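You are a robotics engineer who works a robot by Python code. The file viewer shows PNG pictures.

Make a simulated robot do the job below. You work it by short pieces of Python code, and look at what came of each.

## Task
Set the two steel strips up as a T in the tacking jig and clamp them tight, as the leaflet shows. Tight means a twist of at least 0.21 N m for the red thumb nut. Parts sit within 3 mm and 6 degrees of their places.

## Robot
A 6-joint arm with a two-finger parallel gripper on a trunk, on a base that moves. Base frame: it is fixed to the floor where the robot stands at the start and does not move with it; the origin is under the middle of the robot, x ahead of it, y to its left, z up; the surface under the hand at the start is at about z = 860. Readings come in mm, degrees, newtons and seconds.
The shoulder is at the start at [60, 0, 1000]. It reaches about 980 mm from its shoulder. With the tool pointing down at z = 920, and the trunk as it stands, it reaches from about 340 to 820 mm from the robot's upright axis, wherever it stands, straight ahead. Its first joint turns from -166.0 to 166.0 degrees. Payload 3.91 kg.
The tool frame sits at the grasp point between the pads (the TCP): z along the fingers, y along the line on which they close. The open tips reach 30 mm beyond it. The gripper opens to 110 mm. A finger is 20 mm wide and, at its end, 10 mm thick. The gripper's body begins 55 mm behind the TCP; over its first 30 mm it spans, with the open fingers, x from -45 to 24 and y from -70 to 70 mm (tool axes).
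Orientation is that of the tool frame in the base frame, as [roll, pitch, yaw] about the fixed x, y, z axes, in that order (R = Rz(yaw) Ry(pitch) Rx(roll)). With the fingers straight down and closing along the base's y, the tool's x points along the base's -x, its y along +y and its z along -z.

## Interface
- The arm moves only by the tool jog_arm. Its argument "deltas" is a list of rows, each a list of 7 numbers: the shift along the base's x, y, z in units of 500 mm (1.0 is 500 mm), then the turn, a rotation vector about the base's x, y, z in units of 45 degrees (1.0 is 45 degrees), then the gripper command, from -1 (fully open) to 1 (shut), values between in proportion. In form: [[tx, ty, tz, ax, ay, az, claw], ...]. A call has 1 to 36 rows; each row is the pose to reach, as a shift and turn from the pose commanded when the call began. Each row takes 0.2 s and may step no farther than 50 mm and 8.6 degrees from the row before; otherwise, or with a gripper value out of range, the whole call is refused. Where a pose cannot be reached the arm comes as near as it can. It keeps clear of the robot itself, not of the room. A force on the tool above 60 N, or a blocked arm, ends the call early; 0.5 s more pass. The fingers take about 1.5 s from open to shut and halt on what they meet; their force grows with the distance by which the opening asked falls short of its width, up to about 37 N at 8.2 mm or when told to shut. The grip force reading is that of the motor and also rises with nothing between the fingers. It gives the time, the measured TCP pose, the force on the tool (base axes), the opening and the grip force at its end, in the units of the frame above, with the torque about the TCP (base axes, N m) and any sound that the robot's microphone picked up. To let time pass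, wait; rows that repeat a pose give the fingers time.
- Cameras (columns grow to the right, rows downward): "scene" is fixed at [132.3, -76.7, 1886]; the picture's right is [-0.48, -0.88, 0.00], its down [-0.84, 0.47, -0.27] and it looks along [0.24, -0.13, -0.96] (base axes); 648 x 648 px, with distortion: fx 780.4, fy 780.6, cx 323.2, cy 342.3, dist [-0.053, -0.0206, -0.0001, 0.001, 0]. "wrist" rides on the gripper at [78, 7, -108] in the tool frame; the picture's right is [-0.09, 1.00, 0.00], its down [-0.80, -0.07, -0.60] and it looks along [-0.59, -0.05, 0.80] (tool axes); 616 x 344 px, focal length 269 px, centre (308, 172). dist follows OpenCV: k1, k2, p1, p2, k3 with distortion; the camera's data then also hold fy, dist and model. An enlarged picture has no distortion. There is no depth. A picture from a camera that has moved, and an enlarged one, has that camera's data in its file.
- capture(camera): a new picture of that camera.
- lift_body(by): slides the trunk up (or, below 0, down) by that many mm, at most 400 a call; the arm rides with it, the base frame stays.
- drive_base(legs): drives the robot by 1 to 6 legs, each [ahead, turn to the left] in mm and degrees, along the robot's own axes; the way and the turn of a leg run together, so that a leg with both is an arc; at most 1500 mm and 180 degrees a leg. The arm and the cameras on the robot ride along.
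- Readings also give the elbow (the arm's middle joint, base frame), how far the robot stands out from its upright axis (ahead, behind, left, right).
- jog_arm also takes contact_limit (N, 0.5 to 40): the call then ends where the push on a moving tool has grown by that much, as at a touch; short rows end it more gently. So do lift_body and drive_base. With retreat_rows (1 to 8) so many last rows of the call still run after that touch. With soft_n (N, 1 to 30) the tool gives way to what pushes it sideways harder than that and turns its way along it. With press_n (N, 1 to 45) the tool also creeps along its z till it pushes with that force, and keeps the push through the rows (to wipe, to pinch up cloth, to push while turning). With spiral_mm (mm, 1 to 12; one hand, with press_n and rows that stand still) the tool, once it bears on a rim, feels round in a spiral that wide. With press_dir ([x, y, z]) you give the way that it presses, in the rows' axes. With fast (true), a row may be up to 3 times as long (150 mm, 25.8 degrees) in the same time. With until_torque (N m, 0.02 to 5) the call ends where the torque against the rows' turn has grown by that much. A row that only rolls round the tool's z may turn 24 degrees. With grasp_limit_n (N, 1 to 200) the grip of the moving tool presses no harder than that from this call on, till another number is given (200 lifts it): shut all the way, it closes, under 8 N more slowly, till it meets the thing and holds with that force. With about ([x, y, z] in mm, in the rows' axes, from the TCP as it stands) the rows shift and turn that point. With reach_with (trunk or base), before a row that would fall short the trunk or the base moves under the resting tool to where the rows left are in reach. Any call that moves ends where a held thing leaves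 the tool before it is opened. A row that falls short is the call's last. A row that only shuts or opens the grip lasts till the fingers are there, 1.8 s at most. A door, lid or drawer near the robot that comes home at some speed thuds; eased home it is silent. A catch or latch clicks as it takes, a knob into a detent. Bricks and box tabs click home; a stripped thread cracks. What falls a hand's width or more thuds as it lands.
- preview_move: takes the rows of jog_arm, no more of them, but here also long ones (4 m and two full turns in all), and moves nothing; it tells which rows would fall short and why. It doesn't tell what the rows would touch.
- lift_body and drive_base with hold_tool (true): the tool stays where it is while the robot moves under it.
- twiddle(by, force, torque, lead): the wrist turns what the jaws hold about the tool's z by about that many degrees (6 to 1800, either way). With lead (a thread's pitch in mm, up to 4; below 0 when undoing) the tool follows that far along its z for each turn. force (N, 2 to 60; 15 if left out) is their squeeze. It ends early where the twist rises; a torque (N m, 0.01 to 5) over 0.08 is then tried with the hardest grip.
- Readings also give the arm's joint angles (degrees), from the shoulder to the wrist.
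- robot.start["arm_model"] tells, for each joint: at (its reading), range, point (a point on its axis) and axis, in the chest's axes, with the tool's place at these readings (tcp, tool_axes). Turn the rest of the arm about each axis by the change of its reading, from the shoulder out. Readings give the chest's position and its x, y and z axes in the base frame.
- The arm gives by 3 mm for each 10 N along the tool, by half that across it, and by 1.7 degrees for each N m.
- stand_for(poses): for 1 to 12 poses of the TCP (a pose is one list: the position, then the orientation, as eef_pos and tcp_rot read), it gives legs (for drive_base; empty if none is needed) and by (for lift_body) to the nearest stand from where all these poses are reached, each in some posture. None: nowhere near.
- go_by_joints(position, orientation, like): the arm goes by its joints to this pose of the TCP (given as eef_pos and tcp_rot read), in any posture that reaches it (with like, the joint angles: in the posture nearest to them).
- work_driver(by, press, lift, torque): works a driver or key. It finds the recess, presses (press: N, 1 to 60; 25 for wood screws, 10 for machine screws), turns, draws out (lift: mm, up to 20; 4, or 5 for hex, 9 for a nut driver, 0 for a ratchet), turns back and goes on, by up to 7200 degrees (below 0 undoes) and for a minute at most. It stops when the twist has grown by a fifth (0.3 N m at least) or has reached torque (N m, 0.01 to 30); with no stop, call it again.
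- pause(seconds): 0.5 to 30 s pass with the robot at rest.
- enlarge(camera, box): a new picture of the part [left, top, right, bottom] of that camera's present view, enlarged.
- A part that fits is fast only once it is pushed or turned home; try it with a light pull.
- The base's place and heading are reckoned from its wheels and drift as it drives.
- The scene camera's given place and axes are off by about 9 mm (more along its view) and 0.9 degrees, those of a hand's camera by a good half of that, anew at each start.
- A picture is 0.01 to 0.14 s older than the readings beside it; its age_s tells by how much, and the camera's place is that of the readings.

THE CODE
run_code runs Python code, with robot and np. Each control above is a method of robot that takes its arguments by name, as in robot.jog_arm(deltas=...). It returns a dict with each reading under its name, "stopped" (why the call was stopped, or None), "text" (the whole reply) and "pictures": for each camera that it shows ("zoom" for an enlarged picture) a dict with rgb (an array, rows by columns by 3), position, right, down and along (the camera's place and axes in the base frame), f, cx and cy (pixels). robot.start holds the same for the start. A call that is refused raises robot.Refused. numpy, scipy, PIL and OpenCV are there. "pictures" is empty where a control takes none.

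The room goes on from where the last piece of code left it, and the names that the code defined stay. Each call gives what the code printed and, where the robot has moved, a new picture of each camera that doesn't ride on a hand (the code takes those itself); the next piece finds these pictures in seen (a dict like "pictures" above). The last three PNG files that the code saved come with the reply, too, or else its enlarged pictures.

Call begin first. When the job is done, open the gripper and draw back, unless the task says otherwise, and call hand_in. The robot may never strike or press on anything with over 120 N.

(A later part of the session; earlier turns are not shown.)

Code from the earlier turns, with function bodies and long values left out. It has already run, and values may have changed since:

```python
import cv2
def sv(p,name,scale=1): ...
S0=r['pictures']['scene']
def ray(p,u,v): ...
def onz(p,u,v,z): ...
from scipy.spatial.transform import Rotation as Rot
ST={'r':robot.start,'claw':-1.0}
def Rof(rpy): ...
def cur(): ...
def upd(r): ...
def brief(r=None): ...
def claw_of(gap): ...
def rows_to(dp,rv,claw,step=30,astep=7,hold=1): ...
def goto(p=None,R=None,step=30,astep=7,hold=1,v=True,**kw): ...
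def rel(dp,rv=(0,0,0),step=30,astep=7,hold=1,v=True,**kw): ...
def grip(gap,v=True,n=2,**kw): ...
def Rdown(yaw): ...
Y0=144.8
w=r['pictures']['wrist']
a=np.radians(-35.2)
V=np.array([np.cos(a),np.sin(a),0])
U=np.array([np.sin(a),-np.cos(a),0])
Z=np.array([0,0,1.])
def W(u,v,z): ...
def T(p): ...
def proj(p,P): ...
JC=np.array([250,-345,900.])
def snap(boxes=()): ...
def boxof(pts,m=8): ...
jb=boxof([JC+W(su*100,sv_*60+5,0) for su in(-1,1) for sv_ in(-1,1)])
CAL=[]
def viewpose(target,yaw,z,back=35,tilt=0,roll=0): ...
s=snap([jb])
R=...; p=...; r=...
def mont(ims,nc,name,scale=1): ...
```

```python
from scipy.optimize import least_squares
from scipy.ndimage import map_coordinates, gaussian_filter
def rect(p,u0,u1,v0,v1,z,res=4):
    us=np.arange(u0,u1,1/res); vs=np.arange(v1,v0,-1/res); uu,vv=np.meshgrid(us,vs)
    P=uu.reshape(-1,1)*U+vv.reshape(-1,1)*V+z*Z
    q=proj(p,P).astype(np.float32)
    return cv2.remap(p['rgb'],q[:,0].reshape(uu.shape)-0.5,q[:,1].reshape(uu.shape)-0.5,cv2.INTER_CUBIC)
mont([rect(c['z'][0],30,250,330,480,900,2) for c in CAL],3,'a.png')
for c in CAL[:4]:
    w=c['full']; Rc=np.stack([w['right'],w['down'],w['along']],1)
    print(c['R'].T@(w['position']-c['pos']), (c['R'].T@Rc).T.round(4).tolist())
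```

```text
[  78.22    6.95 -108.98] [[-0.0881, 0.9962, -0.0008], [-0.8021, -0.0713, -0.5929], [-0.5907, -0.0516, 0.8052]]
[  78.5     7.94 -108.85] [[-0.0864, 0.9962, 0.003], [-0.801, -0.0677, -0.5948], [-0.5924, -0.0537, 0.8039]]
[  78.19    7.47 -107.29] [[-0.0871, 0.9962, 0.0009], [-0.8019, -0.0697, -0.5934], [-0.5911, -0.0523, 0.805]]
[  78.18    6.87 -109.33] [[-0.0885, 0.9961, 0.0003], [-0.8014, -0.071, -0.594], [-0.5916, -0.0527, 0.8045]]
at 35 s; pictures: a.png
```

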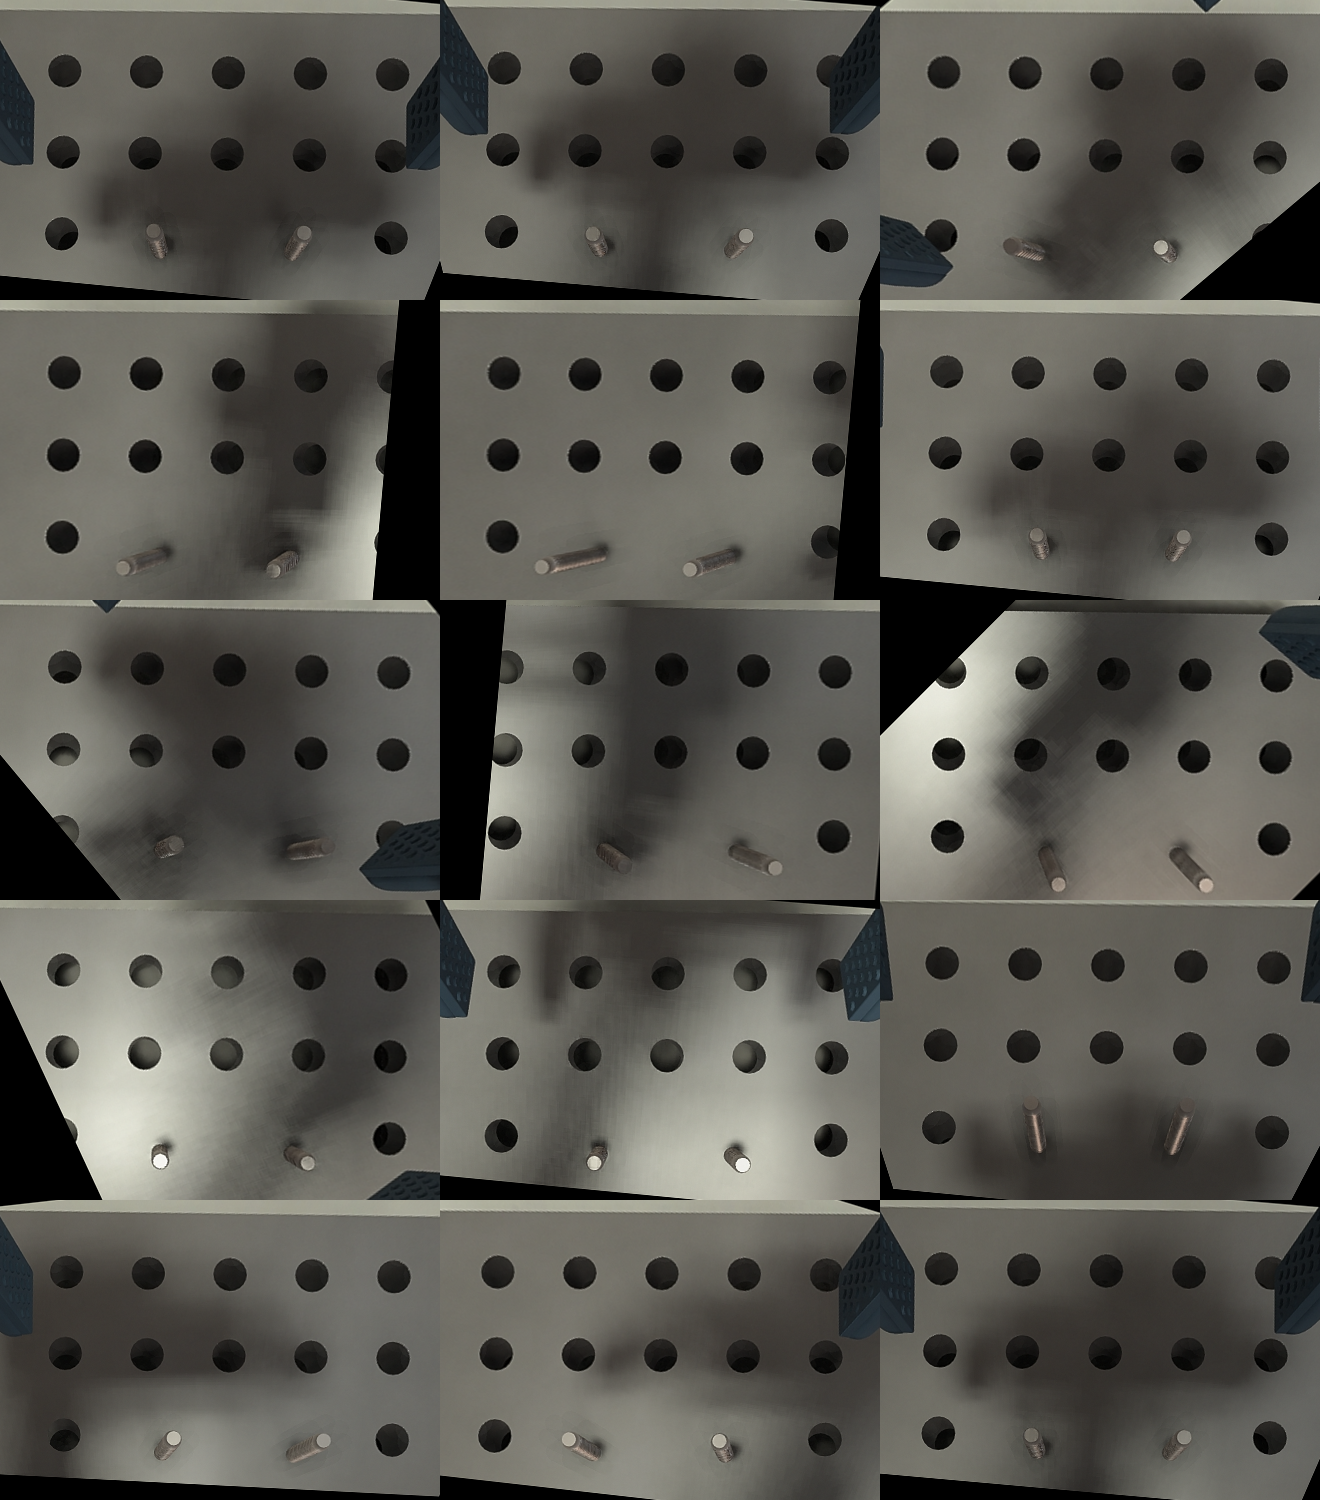

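```python
def gray(p): return gaussian_filter(np.log(p['rgb'].astype(float).mean(2)+8),0.7)
def fitcirc(p,c,r,z,g=None,search=5,sign=1,w=1.5,freer=True):
    """circle in the plane z near c (table coords); sign=+1: brighter outside"""
    g=gray(p) if g is None else g
    th=np.linspace(0,2*np.pi,72,endpoint=False); e=np.stack([np.cos(th),np.sin(th)],1)
    def samp(uv):
        sh=uv.shape[:-1]; uv=uv.reshape(-1,2); q=proj(p,uv[:,:1]*U+uv[:,1:]*V+z*Z)-0.5
        return map_coordinates(g,[q[:,1],q[:,0]],order=1,mode='constant',cval=np.nan).reshape(sh)
    c=np.array(c[:2],float)
    if search>0:
        d=np.arange(-search,search+.01,0.5); D=np.stack(np.meshgrid(d,d),-1).reshape(-1,2)
        df=sign*(samp(c+D[:,None]+e*(r+0.8))-samp(c+D[:,None]+e*(r-0.8)))
        sc=np.nan_to_num(np.clip(df,-0.1,0.25)).mean(1); c=c+D[sc.argmax()]
    for it in range(3):
        rs=r+np.arange(-w,w+.01,0.05); pr=samp(c+e[:,None]*rs[None,:,None])
        gr=sign*np.gradient(gaussian_filter(pr,(0,3)),axis=1)/0.05
        ok=np.isfinite(gr).all(1); gr=np.nan_to_num(gr); k=gr.argmax(1); ok&=(k>1)&(k<len(rs)-2)&(gr.max(1)>0.04)
        if ok.sum()<20: return None
        pts=(c+e*rs[k][:,None])[ok]
        s=least_squares(lambda x:np.linalg.norm(pts-x[:2],axis=1)-(x[2] if freer else r),[*c,r],loss='cauchy',f_scale=0.1)
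        c=s.x[:2]; r=s.x[2] if freer else r
    return c,r,(abs(s.fun)<0.25).sum()/72
HOLES=[(i,j) for j in(1,0) for i in range(-2,3)]+[(-2,-1),(2,-1)]
OBS=[]
for k,c in enumerate(CAL):
    p=c['z'][0]; g=gray(p); n=0
    for (i,j) in HOLES:
        c0=np.array([143.7+41*i+0.6*j,403.5+41*j-0.5*i])
        f=fitcirc(p,c0,8.2,900,g)
        if f and f[2]>0.85 and abs(f[1]-8.2)<0.4:
            q=proj(p,W(*f[0],900))[0]; OBS.append((k,i,j,(q[0]-p['cx'])/p['f'],(q[1]-p['cy'])/p['f'],f[1])); n+=1
    print(k,n,end='; ')
OBS=np.array(OBS); print(OBS[:,5].mean())
def camR(p): 
    M=np.stack([p['right'],p['down'],p['along']],1); u_,_,vt=np.linalg.svd(M); return u_@vt
def jigpts(x,ij):
    c,s=np.cos(x[3]),np.sin(x[3]); a=ij[:,0]*x[4]; b=ij[:,1]*x[4]
    return (x[0]+c*a-s*b)[:,None]*U+(x[1]+s*a+c*b)[:,None]*V+x[2]*Z
def resid(x,pern=True):
    out=[]
    for k,c in enumerate(CAL):
        o=OBS[OBS[:,0]==k]; p=c['z'][0]; Rc=camR(p); pc=p['position']+Rc@x[5:8]; Rc=Rc@Rot.from_rotvec(x[8:11]).as_matrix()
        if pern:
            e=x[12+6*k:18+6*k]; pc=pc+e[:3]; Rc=Rot.from_rotvec(e[3:]).as_matrix()@Rc
            out+= [e[:3]/0.5, e[3:]/np.radians(0.12)]
        P=(jigpts(x,o[:,1:3])-pc)@Rc
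        out.append(((P[:,:2]/P[:,2:]*x[11]-o[:,3:5])*250/0.06).ravel())
    return np.concatenate(out)
x0=np.r_[143,403,905,-0.012,40,np.zeros(6),1,np.zeros(6*len(CAL))]
s=least_squares(resid,x0,loss='soft_l1',x_scale='jac'); x=s.x
cov=np.linalg.pinv(s.jac.T@s.jac); sd=np.sqrt(np.diag(cov))
np.set_printoptions(precision=3)
print('jig',x[:3],np.degrees(x[3]),x[4],'sd',sd[:5]); print('cam',x[5:8],np.degrees(x[8:11]),x[11],sd[5:8],np.degrees(sd[8:11]),sd[11]); print('rms',np.sqrt((s.fun**2).mean()))
E=x[12:].reshape(-1,6).copy(); E[:,3:]=np.degrees(E[:,3:]); print(E)
```

```text
0 11; 1 11; 2 10; 3 9; 4 10; 5 12; 6 10; 7 10; 8 11; 9 11; 10 11; 11 12; 12 11; 13 11; 14 11; 8.200130476327184
jig [144.088 402.541 905.019] -0.5220542822428326 39.77014313934142 sd [0.223 0.256 0.979 0.003 0.395]
cam [-3.089 -2.13   3.324] [-0.611  0.448 -0.07 ] 0.9995174388449927 [0.411 0.901 2.657] [0.04  0.118 0.147] 0.0008471242396483695
rms 0.47366895244717977
[[ 0.194  0.031  0.122 -0.047 -0.137  0.017]
 [-0.462  0.899  0.868  0.04  -0.007 -0.055]
 [-0.487 -0.348  0.972  0.06  -0.022  0.021]
 [ 0.126  0.404 -0.668 -0.01  -0.005  0.081]
 [-0.134  0.108 -0.012  0.008  0.021 -0.032]
 [ 0.618  0.207  0.161  0.036 -0.014  0.06 ]
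 [ 0.264 -0.156 -0.297 -0.039  0.048  0.003]
 [-0.527 -0.361 -0.557  0.051 -0.021 -0.082]
 [ 0.931  0.152  0.311 -0.073 -0.068 -0.092]
 [-0.201  0.015  0.329  0.025 -0.077  0.042]
 [-0.178  0.768  0.031 -0.021  0.109 -0.002]
 [ 0.031 -0.206 -1.479  0.003  0.034  0.029]
 [ 0.258  0.103  0.557 -0.066 -0.047 -0.02 ]
 [-0.096 -1.477 -0.219 -0.051 -0.002  0.005]
 [ 0.003 -0.541 -0.576 -0.071  0.06   0.025]]
at 35 s; pictures: none, as the robot has not moved
```

```python
def res2(y):
    x=y.copy(); return np.r_[resid(x),(x[4]-40)/0.001,(x[11]-1)/0.0005]
s=least_squares(res2,x,loss='soft_l1',x_scale='jac'); x=s.x
cov=np.linalg.pinv(s.jac.T@s.jac); sd=np.sqrt(np.diag(cov))
print('jig',x[:3],np.degrees(x[3]),x[4],'sd',sd[:5]); print('cam',x[5:8],np.degrees(x[8:11]),x[11],sd[5:8],np.degrees(sd[8:11]),sd[11])
XC=x.copy()
# nominal mount = mean of the given
tn=np.mean([c['R'].T@(c['full']['position']-c['pos']) for c in CAL],0); Rn=Rot.from_matrix([c['R'].T@camR(c['full']) for c in CAL]).mean().as_matrix()
print(tn, np.std([c['R'].T@(c['full']['position']-c['pos']) for c in CAL],0))
tC=tn+Rn@x[5:8]; RC=Rn@Rot.from_rotvec(x[8:11]).as_matrix(); print(tC,RC.T)
for k,c in enumerate(CAL):
    p=c['z'][0]; Rc=camR(p); pc=p['position']+Rc@x[5:8]; Rc=Rc@Rot.from_rotvec(x[8:11]).as_matrix(); e=x[12+6*k:18+6*k]; pc=pc+e[:3]; Rc=Rot.from_rotvec(e[3:]).as_matrix()@Rc
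    Rt=Rc@RC.T; pt=pc-Rt@tC
    print(k,(c['pos']-pt).round(2),np.degrees(Rot.from_matrix(c['R']@Rt.T).as_rotvec()).round(2), (c['full']['position']-c['z'][0]['position']))
def toolcam(p):
    q=dict(p); q.update(position=tC,right=RC[:,0],down=RC[:,1],along=RC[:,2]); return q
def draw(p,polys,name=None,scale=2,pts=()):
    im=cv2.resize(p['rgb'],None,fx=scale,fy=scale,interpolation=cv2.INTER_CUBIC)
    for P in polys:
        q=proj(p,np.array(P))*scale-0.5; cv2.polylines(im,[np.round(q*16).astype(np.int32)],True,(0,255,0),1,cv2.LINE_AA,4)
    for P in pts:
        q=proj(p,np.array(P))[0]*scale-0.5; cv2.drawMarker(im,tuple(int(round(t)) for t in q),(255,0,255),cv2.MARKER_CROSS,9,1)
    if name: sv(im,name)
    return im
z=robot.enlarge(camera='wrist',box=[150,90,470,250])['pictures']['zoom']
def fingerpolys(gap): return [[(-10,s*gap/2,30),(10,s*gap/2,30),(10,s*gap/2,-20),(-10,s*gap/2,-20)] for s in(-1,1)]
draw(toolcam(z),fingerpolys(110.4),'a.png',2.4)
```

```text
jig [144.114 402.532 905.067] -0.5233563230786398 39.999998539135014 sd [0.222 0.257 0.976 0.003 0.001]
cam [-3.104 -1.782  1.773] [-0.612  0.448 -0.069] 0.9998665458708365 [0.414 0.652 0.78 ] [0.04  0.118 0.147] 0.0004474640478110263
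[  78.145    7.41  -108.411] [0.626 0.795 0.755]
[  78.797    4.352 -105.925] [[-0.083  0.997 -0.006]
 [-0.795 -0.069 -0.603]
 [-0.601 -0.045  0.798]]
0 [ 0.05  0.12 -0.65] [-0.05  0.07 -0.03] [0. 0. 0.]
1 [ 0.54 -1.35 -1.12] [ 0.11 -0.1  -0.06] [0. 0. 0.]
2 [0.62 0.18 0.36] [ 0.01 -0.05 -0.09] [0. 0. 0.]
3 [-0.48 -0.04 -0.1 ] [ 0.06 -0.   -0.07] [0. 0. 0.]
4 [-0.2  -0.77  0.42] [-0.06 -0.07 -0.04] [0. 0. 0.]
5 [-0.52  0.78 -0.41] [0.06 0.06 0.06] [0. 0. 0.]
6 [ 0.84  1.23 -0.36] [0.06 0.   0.17] [0. 0. 0.]
7 [-0.82 -1.08  0.79] [-0.07  0.13  0.04] [0. 0. 0.]
8 [-0.47 -0.82 -0.34] [ 0.04 -0.07  0.05] [0. 0. 0.]
9 [ 0.49 -0.81  0.62] [-0.12  0.19 -0.  ] [0. 0. 0.]
10 [ 0.38 -0.67  0.36] [0.05 0.08 0.02] [0. 0. 0.]
11 [-0.29  0.17 -0.05] [-0.03 -0.04  0.01] [0. 0. 0.]
12 [-0.81 -0.3   0.44] [0.05 0.06 0.05] [0. 0. 0.]
13 [-0.59 -0.75  0.09] [0.04 0.01 0.01] [0. 0. 0.]
14 [-0.57  0.76 -0.03] [ 0.19 -0.11 -0.07] [0. 0. 0.]
at 35 s; pictures: a.png
```

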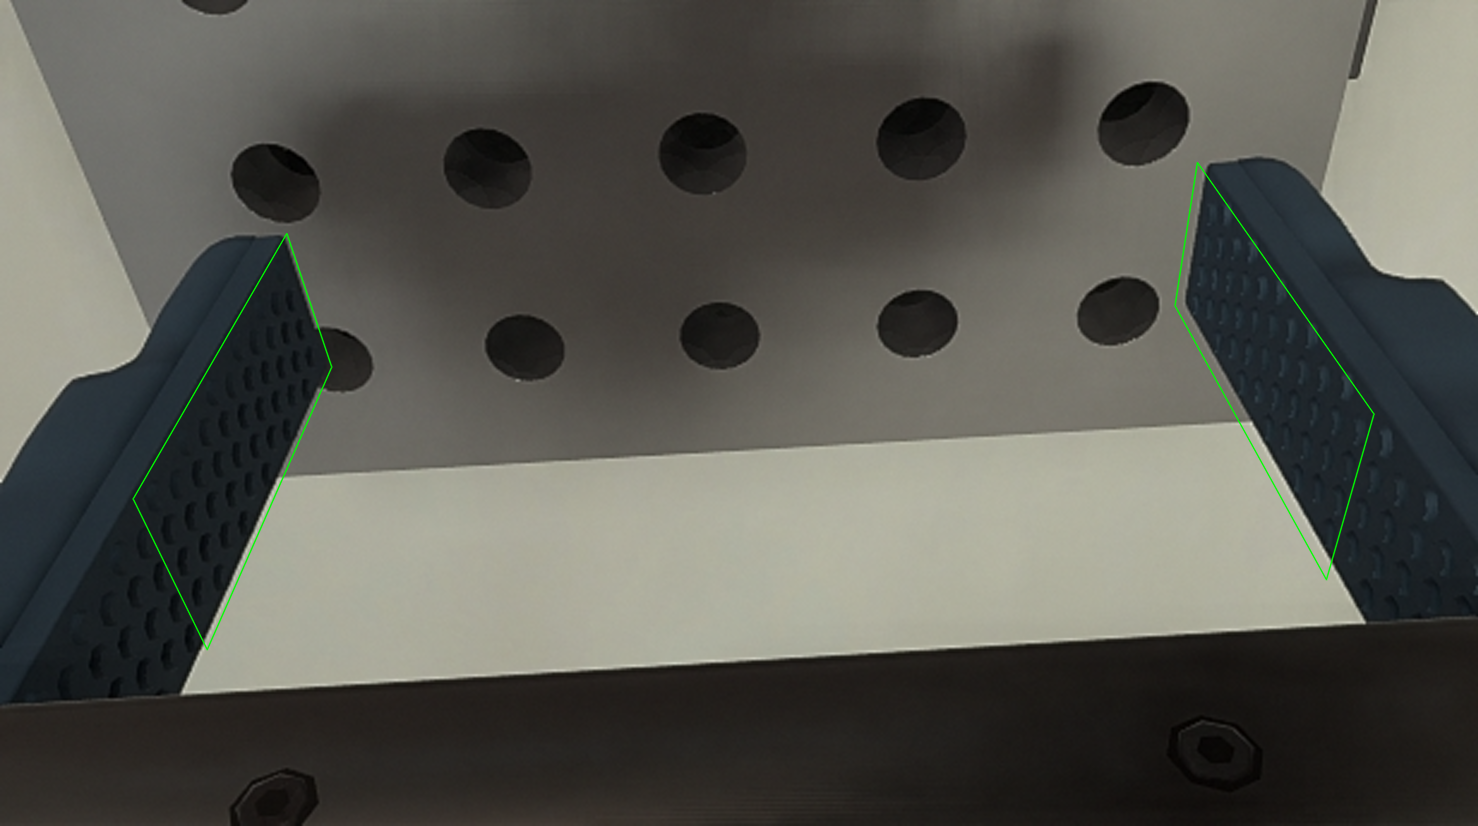

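```python
FZ=z
fobs=np.array([(286,236),(330,368),(1209,164),(1186,303)])/2.4; fP=np.array([(10,-55.2,30),(-10,-55.2,30),(10,55.2,30),(-10,55.2,30)])
fn=(fobs+0.2-[FZ['cx'],FZ['cy']])/FZ['f']
def res3(x):
    out=[]; t=x[5:8]; Rm=Rn@Rot.from_rotvec(x[8:11]).as_matrix()
    for k,c in enumerate(CAL):
        o=OBS[OBS[:,0]==k]; e=x[12+6*k:18+6*k]; pt=c['pos']+e[:3]; Rt=Rot.from_rotvec(e[3:]).as_matrix()@c['R']
        out+=[e[:3]/0.6,e[3:]/np.radians(0.08)]
        p=c['full']; out+=[(pt+Rt@x[-3:]-p['position'])/0.6, Rot.from_matrix(Rt@Rn@camR(p).T).as_rotvec()/np.radians(0.08)]
        P=(jigpts(x,o[:,1:3])-(pt+Rt@t))@(Rt@Rm); out.append(((P[:,:2]/P[:,2:]*x[11]-o[:,3:5])*250/0.04).ravel())
    P=(fP-t)@Rm; out.append(((P[:,:2]/P[:,2:]-fn)*160/0.3).ravel())
    out.append([(x[4]-40)/0.001,(x[11]-1)/0.0003]); out.append((x[-3:]-[78,7,-108])/0.3)
    return np.concatenate(out)
x0=np.r_[XC[:5],tC,XC[8:12],np.zeros(6*len(CAL)),78,7,-108]
s=least_squares(res3,x0,loss='soft_l1',x_scale='jac'); x=s.x; sd=np.sqrt(np.diag(np.linalg.pinv(s.jac.T@s.jac)))
print('jig',x[:3],np.degrees(x[3]),sd[:3]); print('cam',x[5:8],np.degrees(x[8:11]),sd[5:8],np.degrees(sd[8:11]),x[-3:]); print(s.fun[-13:])
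tC=x[5:8].copy(); RC=Rn@Rot.from_rotvec(x[8:11]).as_matrix(); tN=x[-3:].copy()
O=x[0]*U+x[1]*V; a=np.radians(-35.2)+x[3]; ZP=x[2]
V=np.array([np.cos(a),np.sin(a),0]); U=np.array([np.sin(a),-np.cos(a),0]); Y0=180+np.degrees(a); print(O,Y0,ZP)
def W(u,v,z): return O+u*U+v*V+z*Z
def T(p): p=np.array(p,float)-O; return np.array([p@U,p@V,p@Z]).T
def WW(P): P=np.array(P,float); return O+P@np.stack([U,V,Z])
e=x[12+6*14:18+6*14]; CMD={'p':CAL[14]['pos']+e[:3],'R':Rot.from_rotvec(e[3:]).as_matrix()@CAL[14]['R']}
print(T(CMD['p']))
for zz in range(1040,1180,20):
    A=T(onz(S0,176,3,zz)); B=T(onz(S0,525,37,zz)); print(zz,A,B,np.linalg.norm(A-B))
print(T(onz(S0,189,212,862)),T(onz(S0,478,241,862)))
for n,(u,v,z) in dict(pin1=(114,218,915),pin2=(170,225,915),fork1=(226,228,920),fork2=(284,235,920),nut1=(203,291,885),nut2=(109,381,885),w1=(257,304,875),w2=(165,392,875),cl1=(202,394,875),cl2=(261,401,875),flat=(139,336,870),h11=(403,339,905),h15=(524,353,905),corner=(19,444,860),back=(103,73,860)).items():
    print(n,T(onz(S0,u,v,z)).round(1))
```

```text
jig [144.36  402.628 904.153] -0.538257674627042 [0.177 0.184 0.42 ]
cam [  78.563    3.974 -104.863] [-0.612  0.44  -0.058] [0.195 0.256 0.399] [0.023 0.067 0.081] [  77.971    7.078 -108.156]
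[ 0.257 -0.311  0.753  0.671 -2.42  -0.095 -2.412  2.037 -0.015 -0.447 -0.096  0.259 -0.52 ]
[ 245.791 -350.05     0.   ] 144.26174232537295 904.1527561067561
[  -8.48   -19.628 1010.68 ]
1040 [-429.203  416.63  1040.   ] [  24.397  418.369 1040.   ] 453.60339642727246
1060 [-422.735  400.828 1060.   ] [  20.142  402.526 1060.   ] 442.87991187816453
1080 [-416.267  385.027 1080.   ] [  15.887  386.683 1080.   ] 432.15642732905644
1100 [-409.798  369.225 1100.   ] [  11.632  370.841 1100.   ] 421.43294277994823
1120 [-403.33   353.423 1120.   ] [   7.377  354.998 1120.   ] 410.7094582308402
1140 [-396.861  337.622 1140.   ] [   3.122  339.155 1140.   ] 399.98597368173193
1160 [-390.393  321.82  1160.   ] [  -1.133  323.312 1160.   ] 389.26248913262395
[-404.26   203.269  862.   ] [ 10.285 207.718 862.   ]
pin1 [-491.9  159.2  915. ]
pin2 [-413.8  157.8  915. ]
fork1 [-336.6  160.1  920. ]
fork2 [-257.8  159.2  920. ]
nut1 [-360.    79.5  885. ]
nut2 [-463.6  -59.3  885. ]
w1 [-285.6   73.   875. ]
w2 [-389.5  -63.1  875. ]
cl1 [-340.2  -59.8  875. ]
cl2 [-261.3  -59.8  875. ]
flat [-439.4   10.2  870. ]
h11 [-85.3  38.4 905. ]
h15 [ 73.4  38.3 905. ]
corner [-575.3 -153.8  860. ]
back [-576.3  419.2  860. ]
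at 35 s; pictures: none, as the robot has not moved
```

```python
LOG=[]
def rv_(Ra,Rb): return np.degrees(Rot.from_matrix(Ra@Rb.T).as_rotvec())
def yawof(R): return (np.degrees(np.arctan2(R[1,0],R[0,0]))-Y0+180)%360-180
def RT(dy=0): return Rdown(Y0+dy)
def show(r=None):
    r=r or ST['r']; p,R=cur()
    known=('clock','eef_pos','tcp_rot','contact_force','ft_torque','finger_gap','finger_force','joint angles','elbow','trunk travel','robot x','stands out','chest','joints allow','mean force')
    ex=[l for l in r['text'].split('\n') if not l.startswith(known)]
    F=np.array(r.get('mean force',r['contact_force'])); Tq=np.array(r['ft_torque']); M=np.stack([U,V,Z])
    print(f"t={r['clock']} at={T(p).round(1)} yaw={yawof(R):.1f} d={(M@(p-CMD['p'])).round(1)} dr={(M@rv_(R,CMD['R'])).round(1)} F={(M@F).round(1)} T={(M@Tq).round(2)} gap={r['finger_gap']} gf={r['finger_force']} stop={r['stopped']}",' | '.join(ex))
def resync(): CMD['p'],CMD['R']=cur()
def jog(rows,v=True,sync=False,**kw):
    r=upd(robot.jog_arm(deltas=rows,**kw)); l=np.array(rows[-1])
    if r['stopped'] or sync: resync()
    else:
        CMD['p']=CMD['p']+l[:3]*500; CMD['R']=Rot.from_rotvec(np.radians(l[3:6]*45)).as_matrix()@CMD['R']
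        LOG.append(np.r_[T(CMD['p']),T(cur()[0])-T(CMD['p']),rv_(cur()[1],CMD['R'])])
    if v: show(r)
    return r
def go(t=None,yaw=None,R=None,step=30,astep=7,hold=2,v=True,**kw):
    p=CMD['p'] if t is None else W(*t); R=R if R is not None else (CMD['R'] if yaw is None else RT(yaw))
    rows=rows_to(p-CMD['p'],rv_(R,CMD['R']),ST['claw'],step,astep,hold); assert len(rows)<=36,len(rows)
    return jog(rows,v,**kw)
def dgo(du=0,dv=0,dz=0,dyaw=0,**kw):
    return go(T(CMD['p'])+[du,dv,dz],R=Rot.from_euler('z',dyaw,degrees=True).as_matrix()@CMD['R'],**kw)
def toolpose(w):
    Rc=camR(w)@Rn.T; p,R=cur(); Rm=Rot.from_matrix([Rc,R]).mean().as_matrix(); pc=w['position']-Rm@tN
    return (p+pc)/2,Rm
def fix(p,pose):
    q=dict(p); pt,Rt=pose; Rc=Rt@RC; q.update(position=pt+Rt@tC,right=Rc[:,0],down=Rc[:,1],along=Rc[:,2],pose=pose); return q
def cap():
    w=robot.capture(camera='wrist')['pictures']['wrist']; return fix(w,toolpose(w))
def zoomat(w,t,half=30):
    """enlarged picture round table point t, about +-half mm high"""
    P=W(*t); q=proj(w,P)[0]; d=(P-w['position'])@w['along']; h=max(half*w['f']/d,29); wd=h*616/344
    cx=np.clip(q[0],wd,616-wd); cy=np.clip(q[1],h,344-h)
    z=robot.enlarge(camera='wrist',box=[int(max(cx-wd,0)),int(max(cy-h,0)),int(min(cx+wd,616)),int(min(cy+h,344))])['pictures']['zoom']
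    return fix(z,w['pose'])
def rect(p,u0,u1,v0,v1,z,res=4,grid=0):
    us=np.arange(u0,u1,1/res)+.5/res; vs=np.arange(v1,v0,-1/res)-.5/res; uu,vv=np.meshgrid(us,vs)
    q=proj(p,O+uu.reshape(-1,1)*U+vv.reshape(-1,1)*V+z*Z).astype(np.float32)
    im=cv2.remap(p['rgb'],q[:,0].reshape(uu.shape)-0.5,q[:,1].reshape(uu.shape)-0.5,cv2.INTER_CUBIC)
    if grid:
        for u in np.arange(np.ceil(u0/grid)*grid,u1,grid):
            X=int((u-u0)*res); cv2.line(im,(X,0),(X,6),(0,255,0)); cv2.putText(im,'%g'%u,(X-12,17),0,0.35,(0,255,0))
            for v in np.arange(np.ceil(v0/grid)*grid,v1,grid): cv2.circle(im,(X,int((v1-v)*res)),1,(0,255,0),-1)
        for v in np.arange(np.ceil(v0/grid)*grid,v1,grid):
            Y=int((v1-v)*res); cv2.putText(im,'%g'%v,(2,Y+4),0,0.35,(0,255,0))
    return im
go((-8,-20,1030),0)
SV={}
for n,t in dict(a=(-290,-90,1010),b=(-420,-90,1010),c=(-420,0,1010),d=(-290,20,1010)).items():
    go(t,0,hold=3); SV[n]=cap()
mont(list(SV.values()),2,'a.png',1.25)
```

```text
t=35.4 at=[  -5.7  -19.6 1030.1] yaw=-0.1 d=[2.3 0.4 0.1] dr=[-0.4  0.1 -0.1] F=[-0.   0.1  0.3] T=[ 0.01 -0.    0.  ] gap=110.4 gf=0.1 stop=None 
t=38.1 at=[-289.6  -88.8 1010.3] yaw=-0.1 d=[0.4 1.2 0.3] dr=[-0.4  0.1 -0.1] F=[-0.9  0.  -0.3] T=[0.02 0.01 0.01] gap=110.4 gf=0.2 stop=None 
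t=39.8 at=[-418.1  -90.3 1008.3] yaw=-0.1 d=[ 1.9 -0.3 -1.7] dr=[-0.4  0.1 -0.1] F=[-0.3 -0.2  0.1] T=[-0.01  0.01  0.01] gap=110.4 gf=0.1 stop=None 
t=41.2 at=[-420.1   -0.1 1009.6] yaw=-0.1 d=[-0.1 -0.1 -0.4] dr=[-0.4  0.1 -0.1] F=[-0.2 -0.2 -0.1] T=[ 0.   -0.02 -0.01] gap=110.4 gf=0.1 stop=None 
t=42.9 at=[-289.6   20.1 1009.1] yaw=-0.1 d=[ 0.4  0.1 -0.9] dr=[-0.4  0.1 -0.1] F=[ 0.3  0.1 -0.1] T=[ 0.02 -0.02  0.01] gap=110.4 gf=0.0 stop=None
at 43 s; pictures: scene, a.png
```

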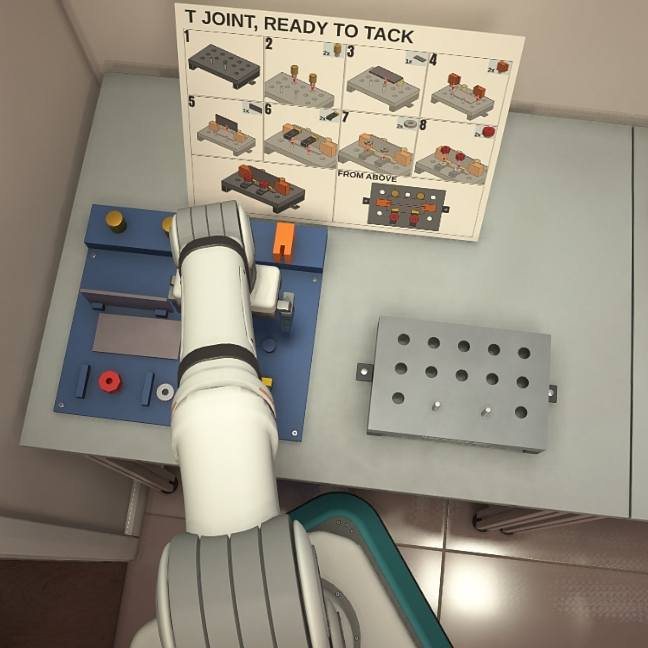

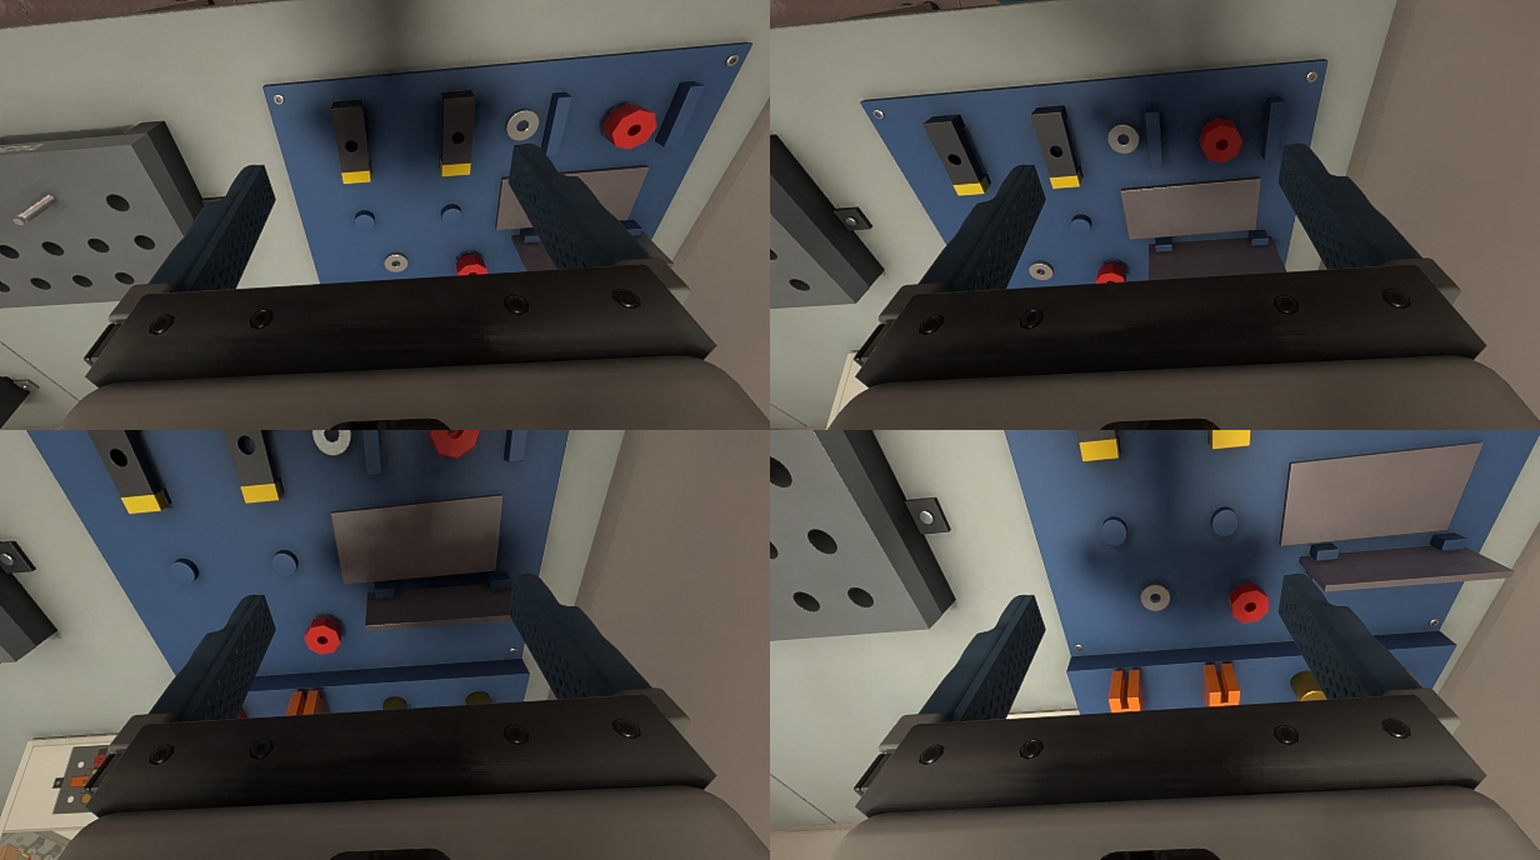

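```python
PV={}
for n,t,yw in [('f1',(-290,115,1000),0),('f2',(-290,150,990),0),('p1',(-445,150,990),0),('p2',(-440,105,1000),0),('s',(-390,150,1000),70)]:
    go(t,yw,hold=3); w=cap(); PV[n]=[w,zoomat(w,(-448,160,905),40),zoomat(w,(-292,155,905),40)]
mont([PV['f1'][2],PV['f2'][2],PV['p1'][1],PV['p2'][1],PV['s'][1],PV['s'][0]],2,'a.png',1.25)
```

```text
t=44.4 at=[-289.8  115.6  998.7] yaw=0.0 d=[ 0.2  0.6 -1.3] dr=[-0.4  0.2  0. ] F=[-0.   0.4  0. ] T=[ 0.02  0.02 -0.02] gap=110.4 gf=0.1 stop=None 
t=45.5 at=[-288.4  149.7  990. ] yaw=0.0 d=[ 1.6 -0.3  0. ] dr=[-0.4  0.2  0. ] F=[ 0.3  0.5 -0.1] T=[ 0.   -0.04 -0.01] gap=110.4 gf=0.0 stop=None 
t=47.4 at=[-444.6  149.6  989.1] yaw=0.0 d=[ 0.4 -0.4 -0.9] dr=[-0.3  0.1  0. ] F=[-0.8 -0.3 -0. ] T=[-0.02 -0.02  0.03] gap=110.4 gf=0.0 stop=None 
t=48.5 at=[-439.3  104.5  999.6] yaw=0.0 d=[ 0.7 -0.5 -0.4] dr=[-0.3  0.1  0. ] F=[ 0.2 -0.3 -0.2] T=[0.02 0.   0.02] gap=110.4 gf=0.1 stop=None 
t=51.4 at=[-389.6  150.8  999.6] yaw=70.2 d=[ 0.4  0.8 -0.4] dr=[-0.3  0.   0.2] F=[ 0.1  0.  -0.1] T=[ 0.01  0.01 -0.06] gap=110.4 gf=0.0 stop=None
at 51 s; pictures: scene, a.png
```

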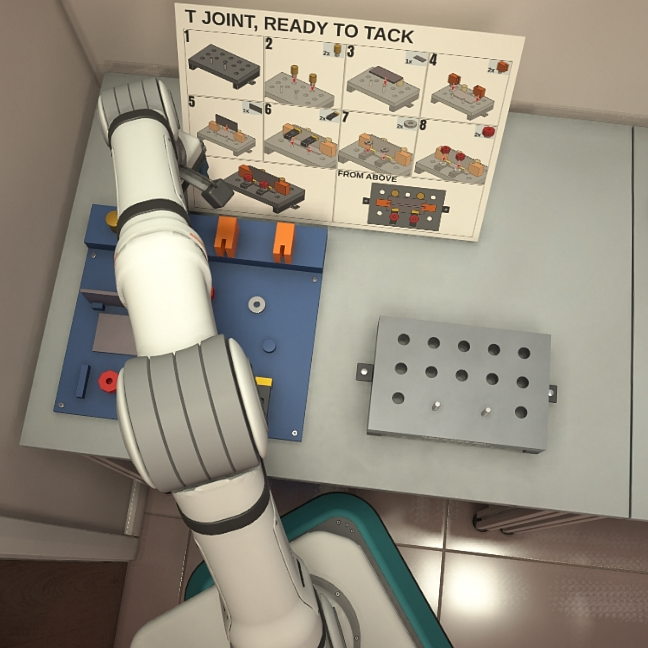

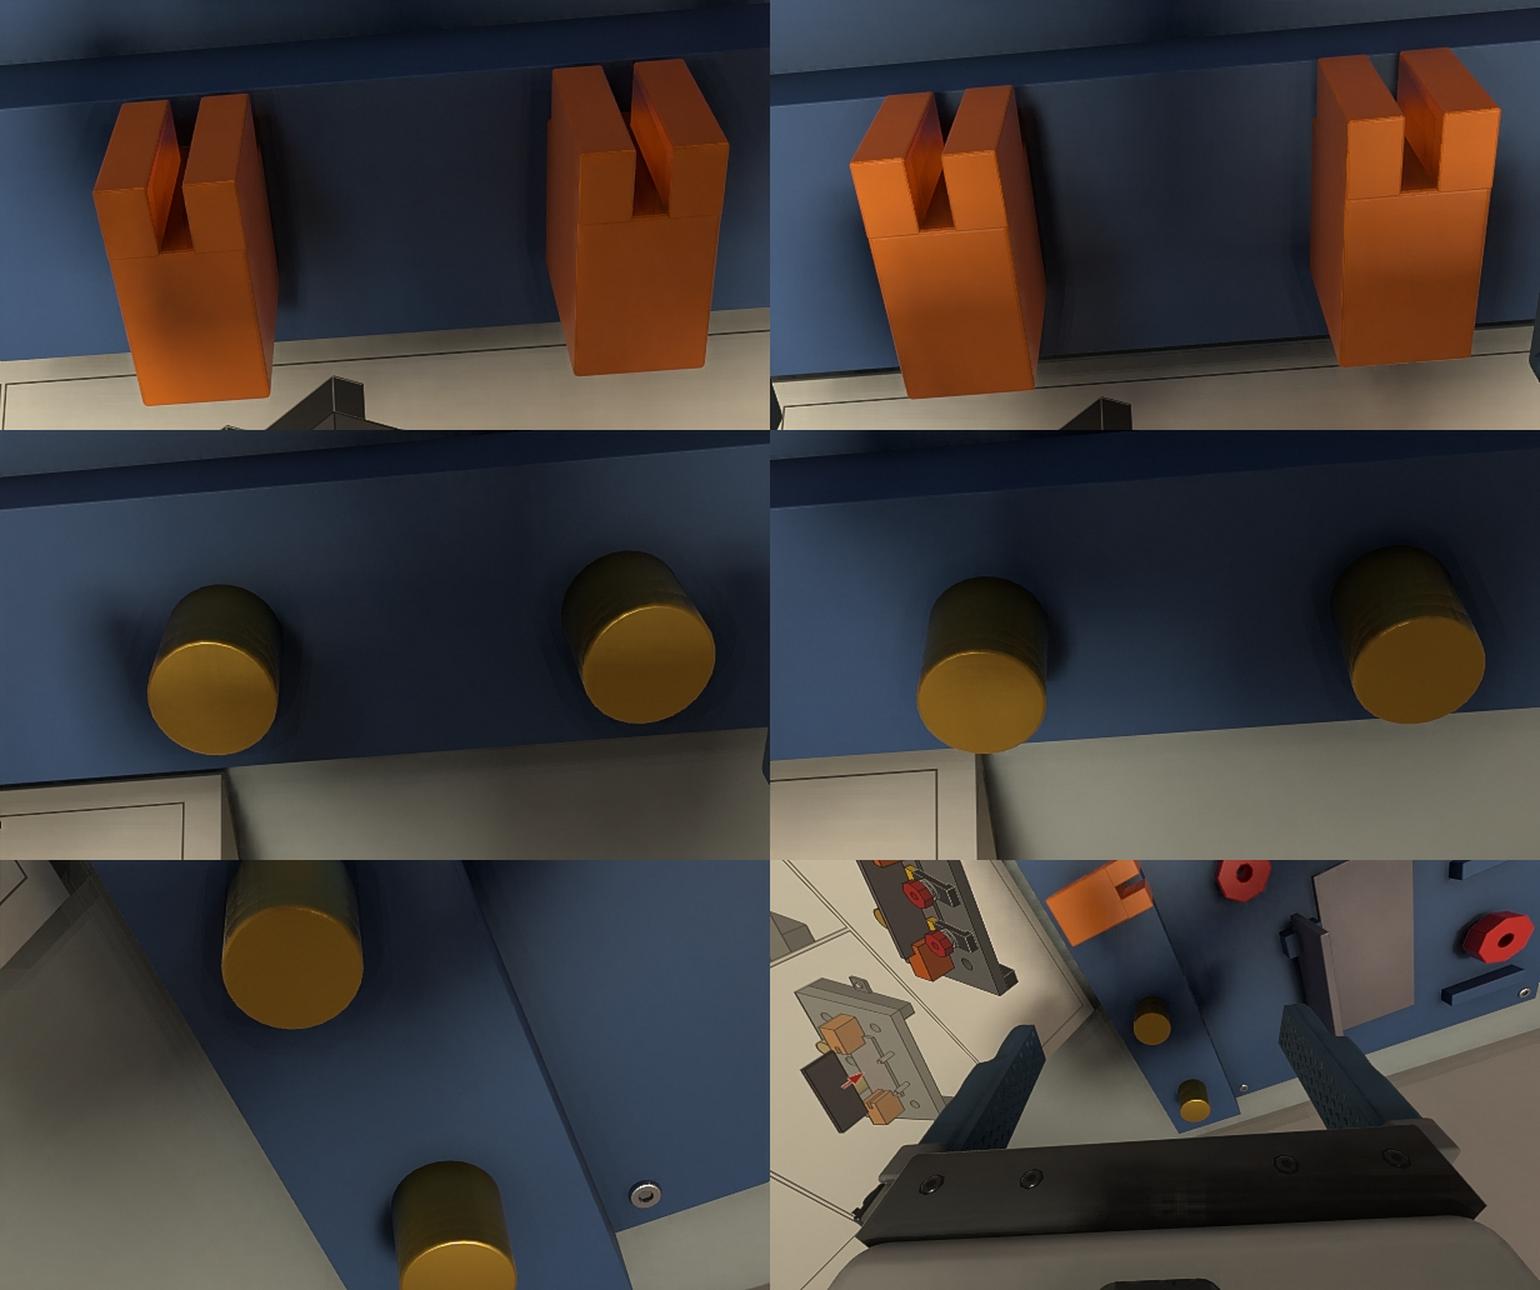

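```python
def tri(obs):
    A=np.zeros((3,3)); b=np.zeros(3); rs=[]
    for p,u,v in obs:
        o,d=ray(p,u,v); M=np.eye(3)-np.outer(d,d); A+=M; b+=M@o; rs.append((o,M))
    X=np.linalg.solve(A,b); return T(X).round(2),np.round([np.linalg.norm(M@(X-o)) for o,M in rs],2)
def mpx(ims,nc,scale,x,y):
    h,w=ims[0]['rgb'].shape[:2]; x=(x+.5)/scale; y=(y+.5)/scale; k=int(y//h)*nc+int(x//w); return ims[k],x%w,y%h
ims=[PV['f1'][2],PV['f2'][2],PV['p1'][1],PV['p2'][1],PV['s'][1],PV['s'][0]]
m=lambda x,y: mpx(ims,2,1.25,x,y)
print('pin2',tri([m(213,698),m(982,702),m(293,967)])); print('pin1',tri([m(647,664),m(1417,670),m(455,1287)]))
for n,a_,b_ in [('f2 top front R',(93,191),(850,162)),('f2 tf L',(236,180),(998,150)),('f2 back R',(143,406),(908,399)),('f2 back L',(271,397),(1036,388)),('f2 bot front R',(122,103),(887,95)),('f2 slot',(145,188),(903,158)),('f2 slot',(183,183),(943,154)),('slot end',(160,253),(920,231)),
  ('f1 tf R',(580,153),(1348,121)),('f1 tf L',(729,143),(1501,108)),('f1 b R',(575,376),(1340,367)),('f1 bL',(705,368),(1471,357)),('f1 bot',(553,69),(1318,58))]:
    print(n,tri([m(*a_),m(*b_)]))
mont([rect(PV['p1'][1],-505,-385,130,190,913,5,10),rect(PV['p2'][1],-505,-385,130,190,913,5,10),rect(PV['s'][1],-505,-385,130,190,913,5,10),rect(PV['f2'][2],-350,-230,130,190,920,5,10)],2,'a.png')
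```

```text
pin2 (array([-415.26,  164.39,  912.74]), array([0.27, 0.24, 0.09]))
pin1 (array([-495.01,  164.62,  912.94]), array([0.54, 0.49, 1.03]))
f2 top front R (array([-245.68,  130.05,  932.29]), array([0.18, 0.18]))
f2 tf L (array([-268.58,  130.44,  931.5 ]), array([0.09, 0.09]))
f2 back R (array([-246.06,  172.83,  934.14]), array([0.11, 0.11]))
f2 back L (array([-269.22,  171.61,  935.62]), array([0.17, 0.17]))
f2 bot front R (array([-245.67,  130.17,  899.84]), array([0.11, 0.11]))
f2 slot (array([-254.12,  129.94,  932.81]), array([0.19, 0.19]))
f2 slot (array([-259.97,  130.46,  931.12]), array([0.14, 0.14]))
slot end (array([-254.4 ,  141.94,  933.12]), array([0.21, 0.21]))
f1 tf R (array([-323.06,  131.21,  929.72]), array([0.34, 0.34]))
f1 tf L (array([-346.14,  130.87,  930.73]), array([0.38, 0.38]))
f1 b R (array([-322.93,  174.34,  932.  ]), array([0.43, 0.43]))
f1 bL (array([-345.63,  173.91,  932.71]), array([0.46, 0.46]))
f1 bot (array([-322.95,  130.56,  898.95]), array([0.38, 0.38]))
at 51 s; pictures: a.png
```

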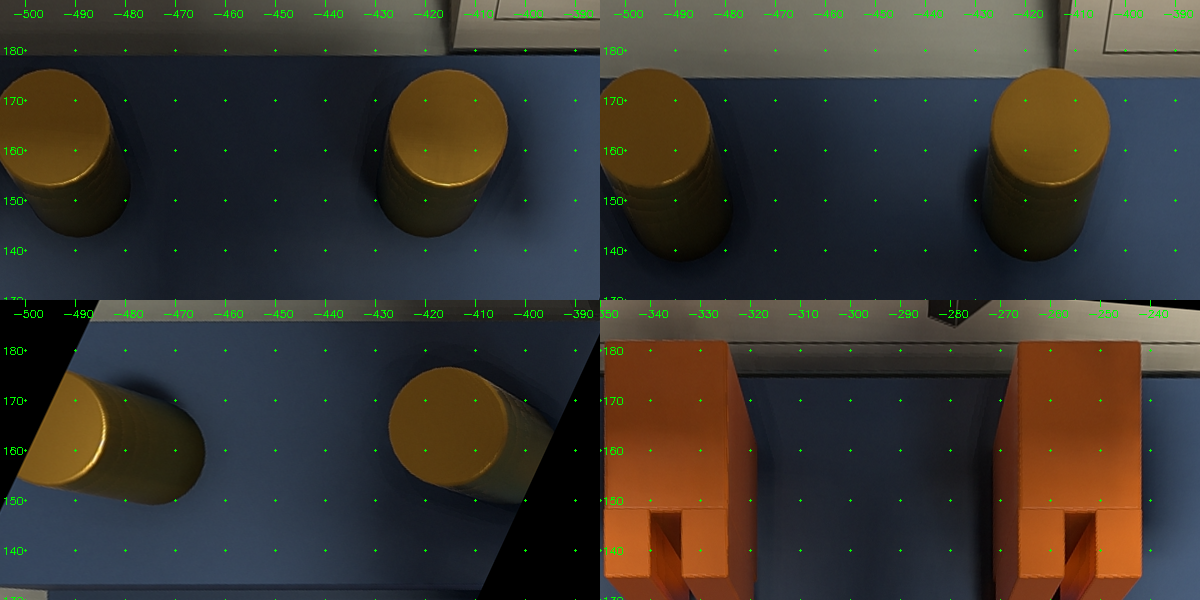

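```python
def limg(p):
    if '_l' not in p: p['_l']=gaussian_filter(np.log(p['rgb'].astype(float)+12),(0.7,0.7,0))
    return p['_l']
def circ(c,r,a0=0,a1=360,n=60):
    th=np.radians(np.linspace(a0,a1,n,endpoint=False)); P=np.array(c,float)+r*np.stack([np.cos(th),np.sin(th),0*th],1); return P,np.stack([-np.sin(th),np.cos(th),0*th],1)
def seg(a,b,n=20,m=0.08):
    a=np.array(a,float); b=np.array(b,float); s=np.linspace(m,1-m,n)[:,None]; return a+(b-a)*s,np.tile((b-a)/np.linalg.norm(b-a),(n,1))
def cat(L): return np.concatenate([l[0] for l in L]),np.concatenate([l[1] for l in L])
def place(PT,u,v,z,yaw=0):
    R=Rot.from_euler('z',yaw,degrees=True).as_matrix(); return PT[0]@R.T+[u,v,z],PT[1]@R.T
def fit_edges(cams,model,x0,sig=None,ws=(2.0,1.0,0.5,0.4),tool=False,thr=0.015,out=None):
    """model(x)->(P,T) in table coords (tool coords if tool). ws: search widths in mm"""
    x=np.array(x0,float); x0=x.copy(); cams=[toolcam(c) if tool else c for c in cams]; cv=(lambda P:P) if tool else WW
    for w in ws:
        D=[]
        for p in cams:
            P,Tn=model(x); Pw=cv(P); q=proj(p,Pw); t=proj(p,cv(P+Tn*0.01))-q; t/=np.linalg.norm(t,axis=1)[:,None]; n=np.stack([-t[:,1],t[:,0]],1)
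            sc=p['f']/np.median((Pw-p['position'])@p['along']); wp=max(w*sc,1.5); s=np.arange(-wp-1,wp+1.01,0.125)
            L=limg(p); pr=0
            for o in(-1.5,0,1.5):
                Q=q[:,None]+n[:,None]*s[None,:,None]+t[:,None]*o-0.5
                pr=pr+np.stack([map_coordinates(L[...,k],[Q[...,1],Q[...,0]],order=1,mode='constant',cval=np.nan) for k in range(3)],-1)/3
            ok=np.isfinite(pr).all((1,2)); g=np.linalg.norm(np.gradient(gaussian_filter(np.nan_to_num(pr),(0,4,0)),axis=1),axis=2)/0.125
            k=g.argmax(1); ok&=(k>3)&(k<len(s)-4)&(g.max(1)>thr); D.append((p,ok,q+n*s[k][:,None],n,sc))
        def f(x):
            P=cv(model(x)[0]); r=[(((proj(p,P)-e)*n).sum(1)/sc)[ok] for p,ok,e,n,sc in D]
            if sig is not None: r.append((x-x0)/np.array(sig)*0.1)
            return np.concatenate(r)
        sol=least_squares(f,x,loss='cauchy',f_scale=max(w/4,0.1),diff_step=None); x=sol.x
    N=sum(len(d[1]) for d in D); inl=(abs(sol.fun)<0.2).sum()/N
    if out is not None:
        for p,ok,e,n,sc in D:
            im=cv2.resize(p['rgb'],None,fx=1.25,fy=1.25,interpolation=cv2.INTER_CUBIC); im=(255*(im/255.)**0.75).astype(np.uint8)
            for qq in proj(p,cv(model(x)[0]))*1.25-0.5:
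                if 0<=qq[0]<im.shape[1]-1 and 0<=qq[1]<im.shape[0]-1: cv2.circle(im,(int(round(qq[0]*16)),int(round(qq[1]*16))),12,(0,255,0),-1,cv2.LINE_AA,4)
            out.append(im)
    return x,round(inl,2)
o=[]
print(fit_edges([PV['p1'][1],PV['p2'][1],PV['s'][1]],lambda x:circ(x[:3],x[3]),[-415.3,164.5,913,12],out=o))
print(fit_edges([PV['p1'][1],PV['p2'][1],PV['s'][1]],lambda x:circ(x[:3],x[3]),[-495.1,164.5,913,12]))
go((-415.3,164.5,1000),0)
CMD['R']=cur()[1]; go(yaw=0)
grip(44)
go((-415.3,164.5,955),0,hold=3)
w=cap(); z=zoomat(w,(-415.3,164.5,905),25)
print(fit_edges([z],lambda x:circ([x[0],x[1],913],x[2]),[-415.3,164.5,12],out=o))
mont(o,2,'a.png')
```

```text
(array([-415.205,  164.591,  913.198,   11.907]), np.float64(0.64))
(array([-494.782,  163.917,  913.749,   11.854]), np.float64(0.61))
t=54.1 at=[-415.4  164.9  999.4] yaw=-0.3 d=[-0.1  0.4 -0.6] dr=[-0.4  0.1 -0.3] F=[0.1 0.4 0. ] T=[-0.   -0.01  0.01] gap=110.4 gf=0.1 stop=None 
t=54.8 at=[-415.5  165.   999.2] yaw=0.4 d=[-0.2  0.5 -0.8] dr=[0.2 0.2 0.4] F=[-0.2  0.1  0.1] T=[ 0.05 -0.    0.  ] gap=110.4 gf=0.0 stop=None 
t=56.2 pos=[622.7, -110.3, 1000.8] rot=[179.9, 0.1, 144.7] F=[0.3, -0.2, -0.6] T=[0.01, -0.01, 0.0] gap=44.6 gf=0.1 stop=None mean force: [0.09, 0.09, -0.06] | joints allow a turn about the tool's z of: [140.0, -190.0]
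t=57.3 at=[-414.6  165.8  954.6] yaw=0.4 d=[ 0.7  1.3 -0.4] dr=[0.1 0.1 0.4] F=[-0.3  0.2 -0.7] T=[-0.   -0.01 -0.01] gap=44.6 gf=0.2 stop=None 
(array([-415.927,  164.408,   11.89 ]), np.float64(0.8))
at 57 s; pictures: scene, a.png
```

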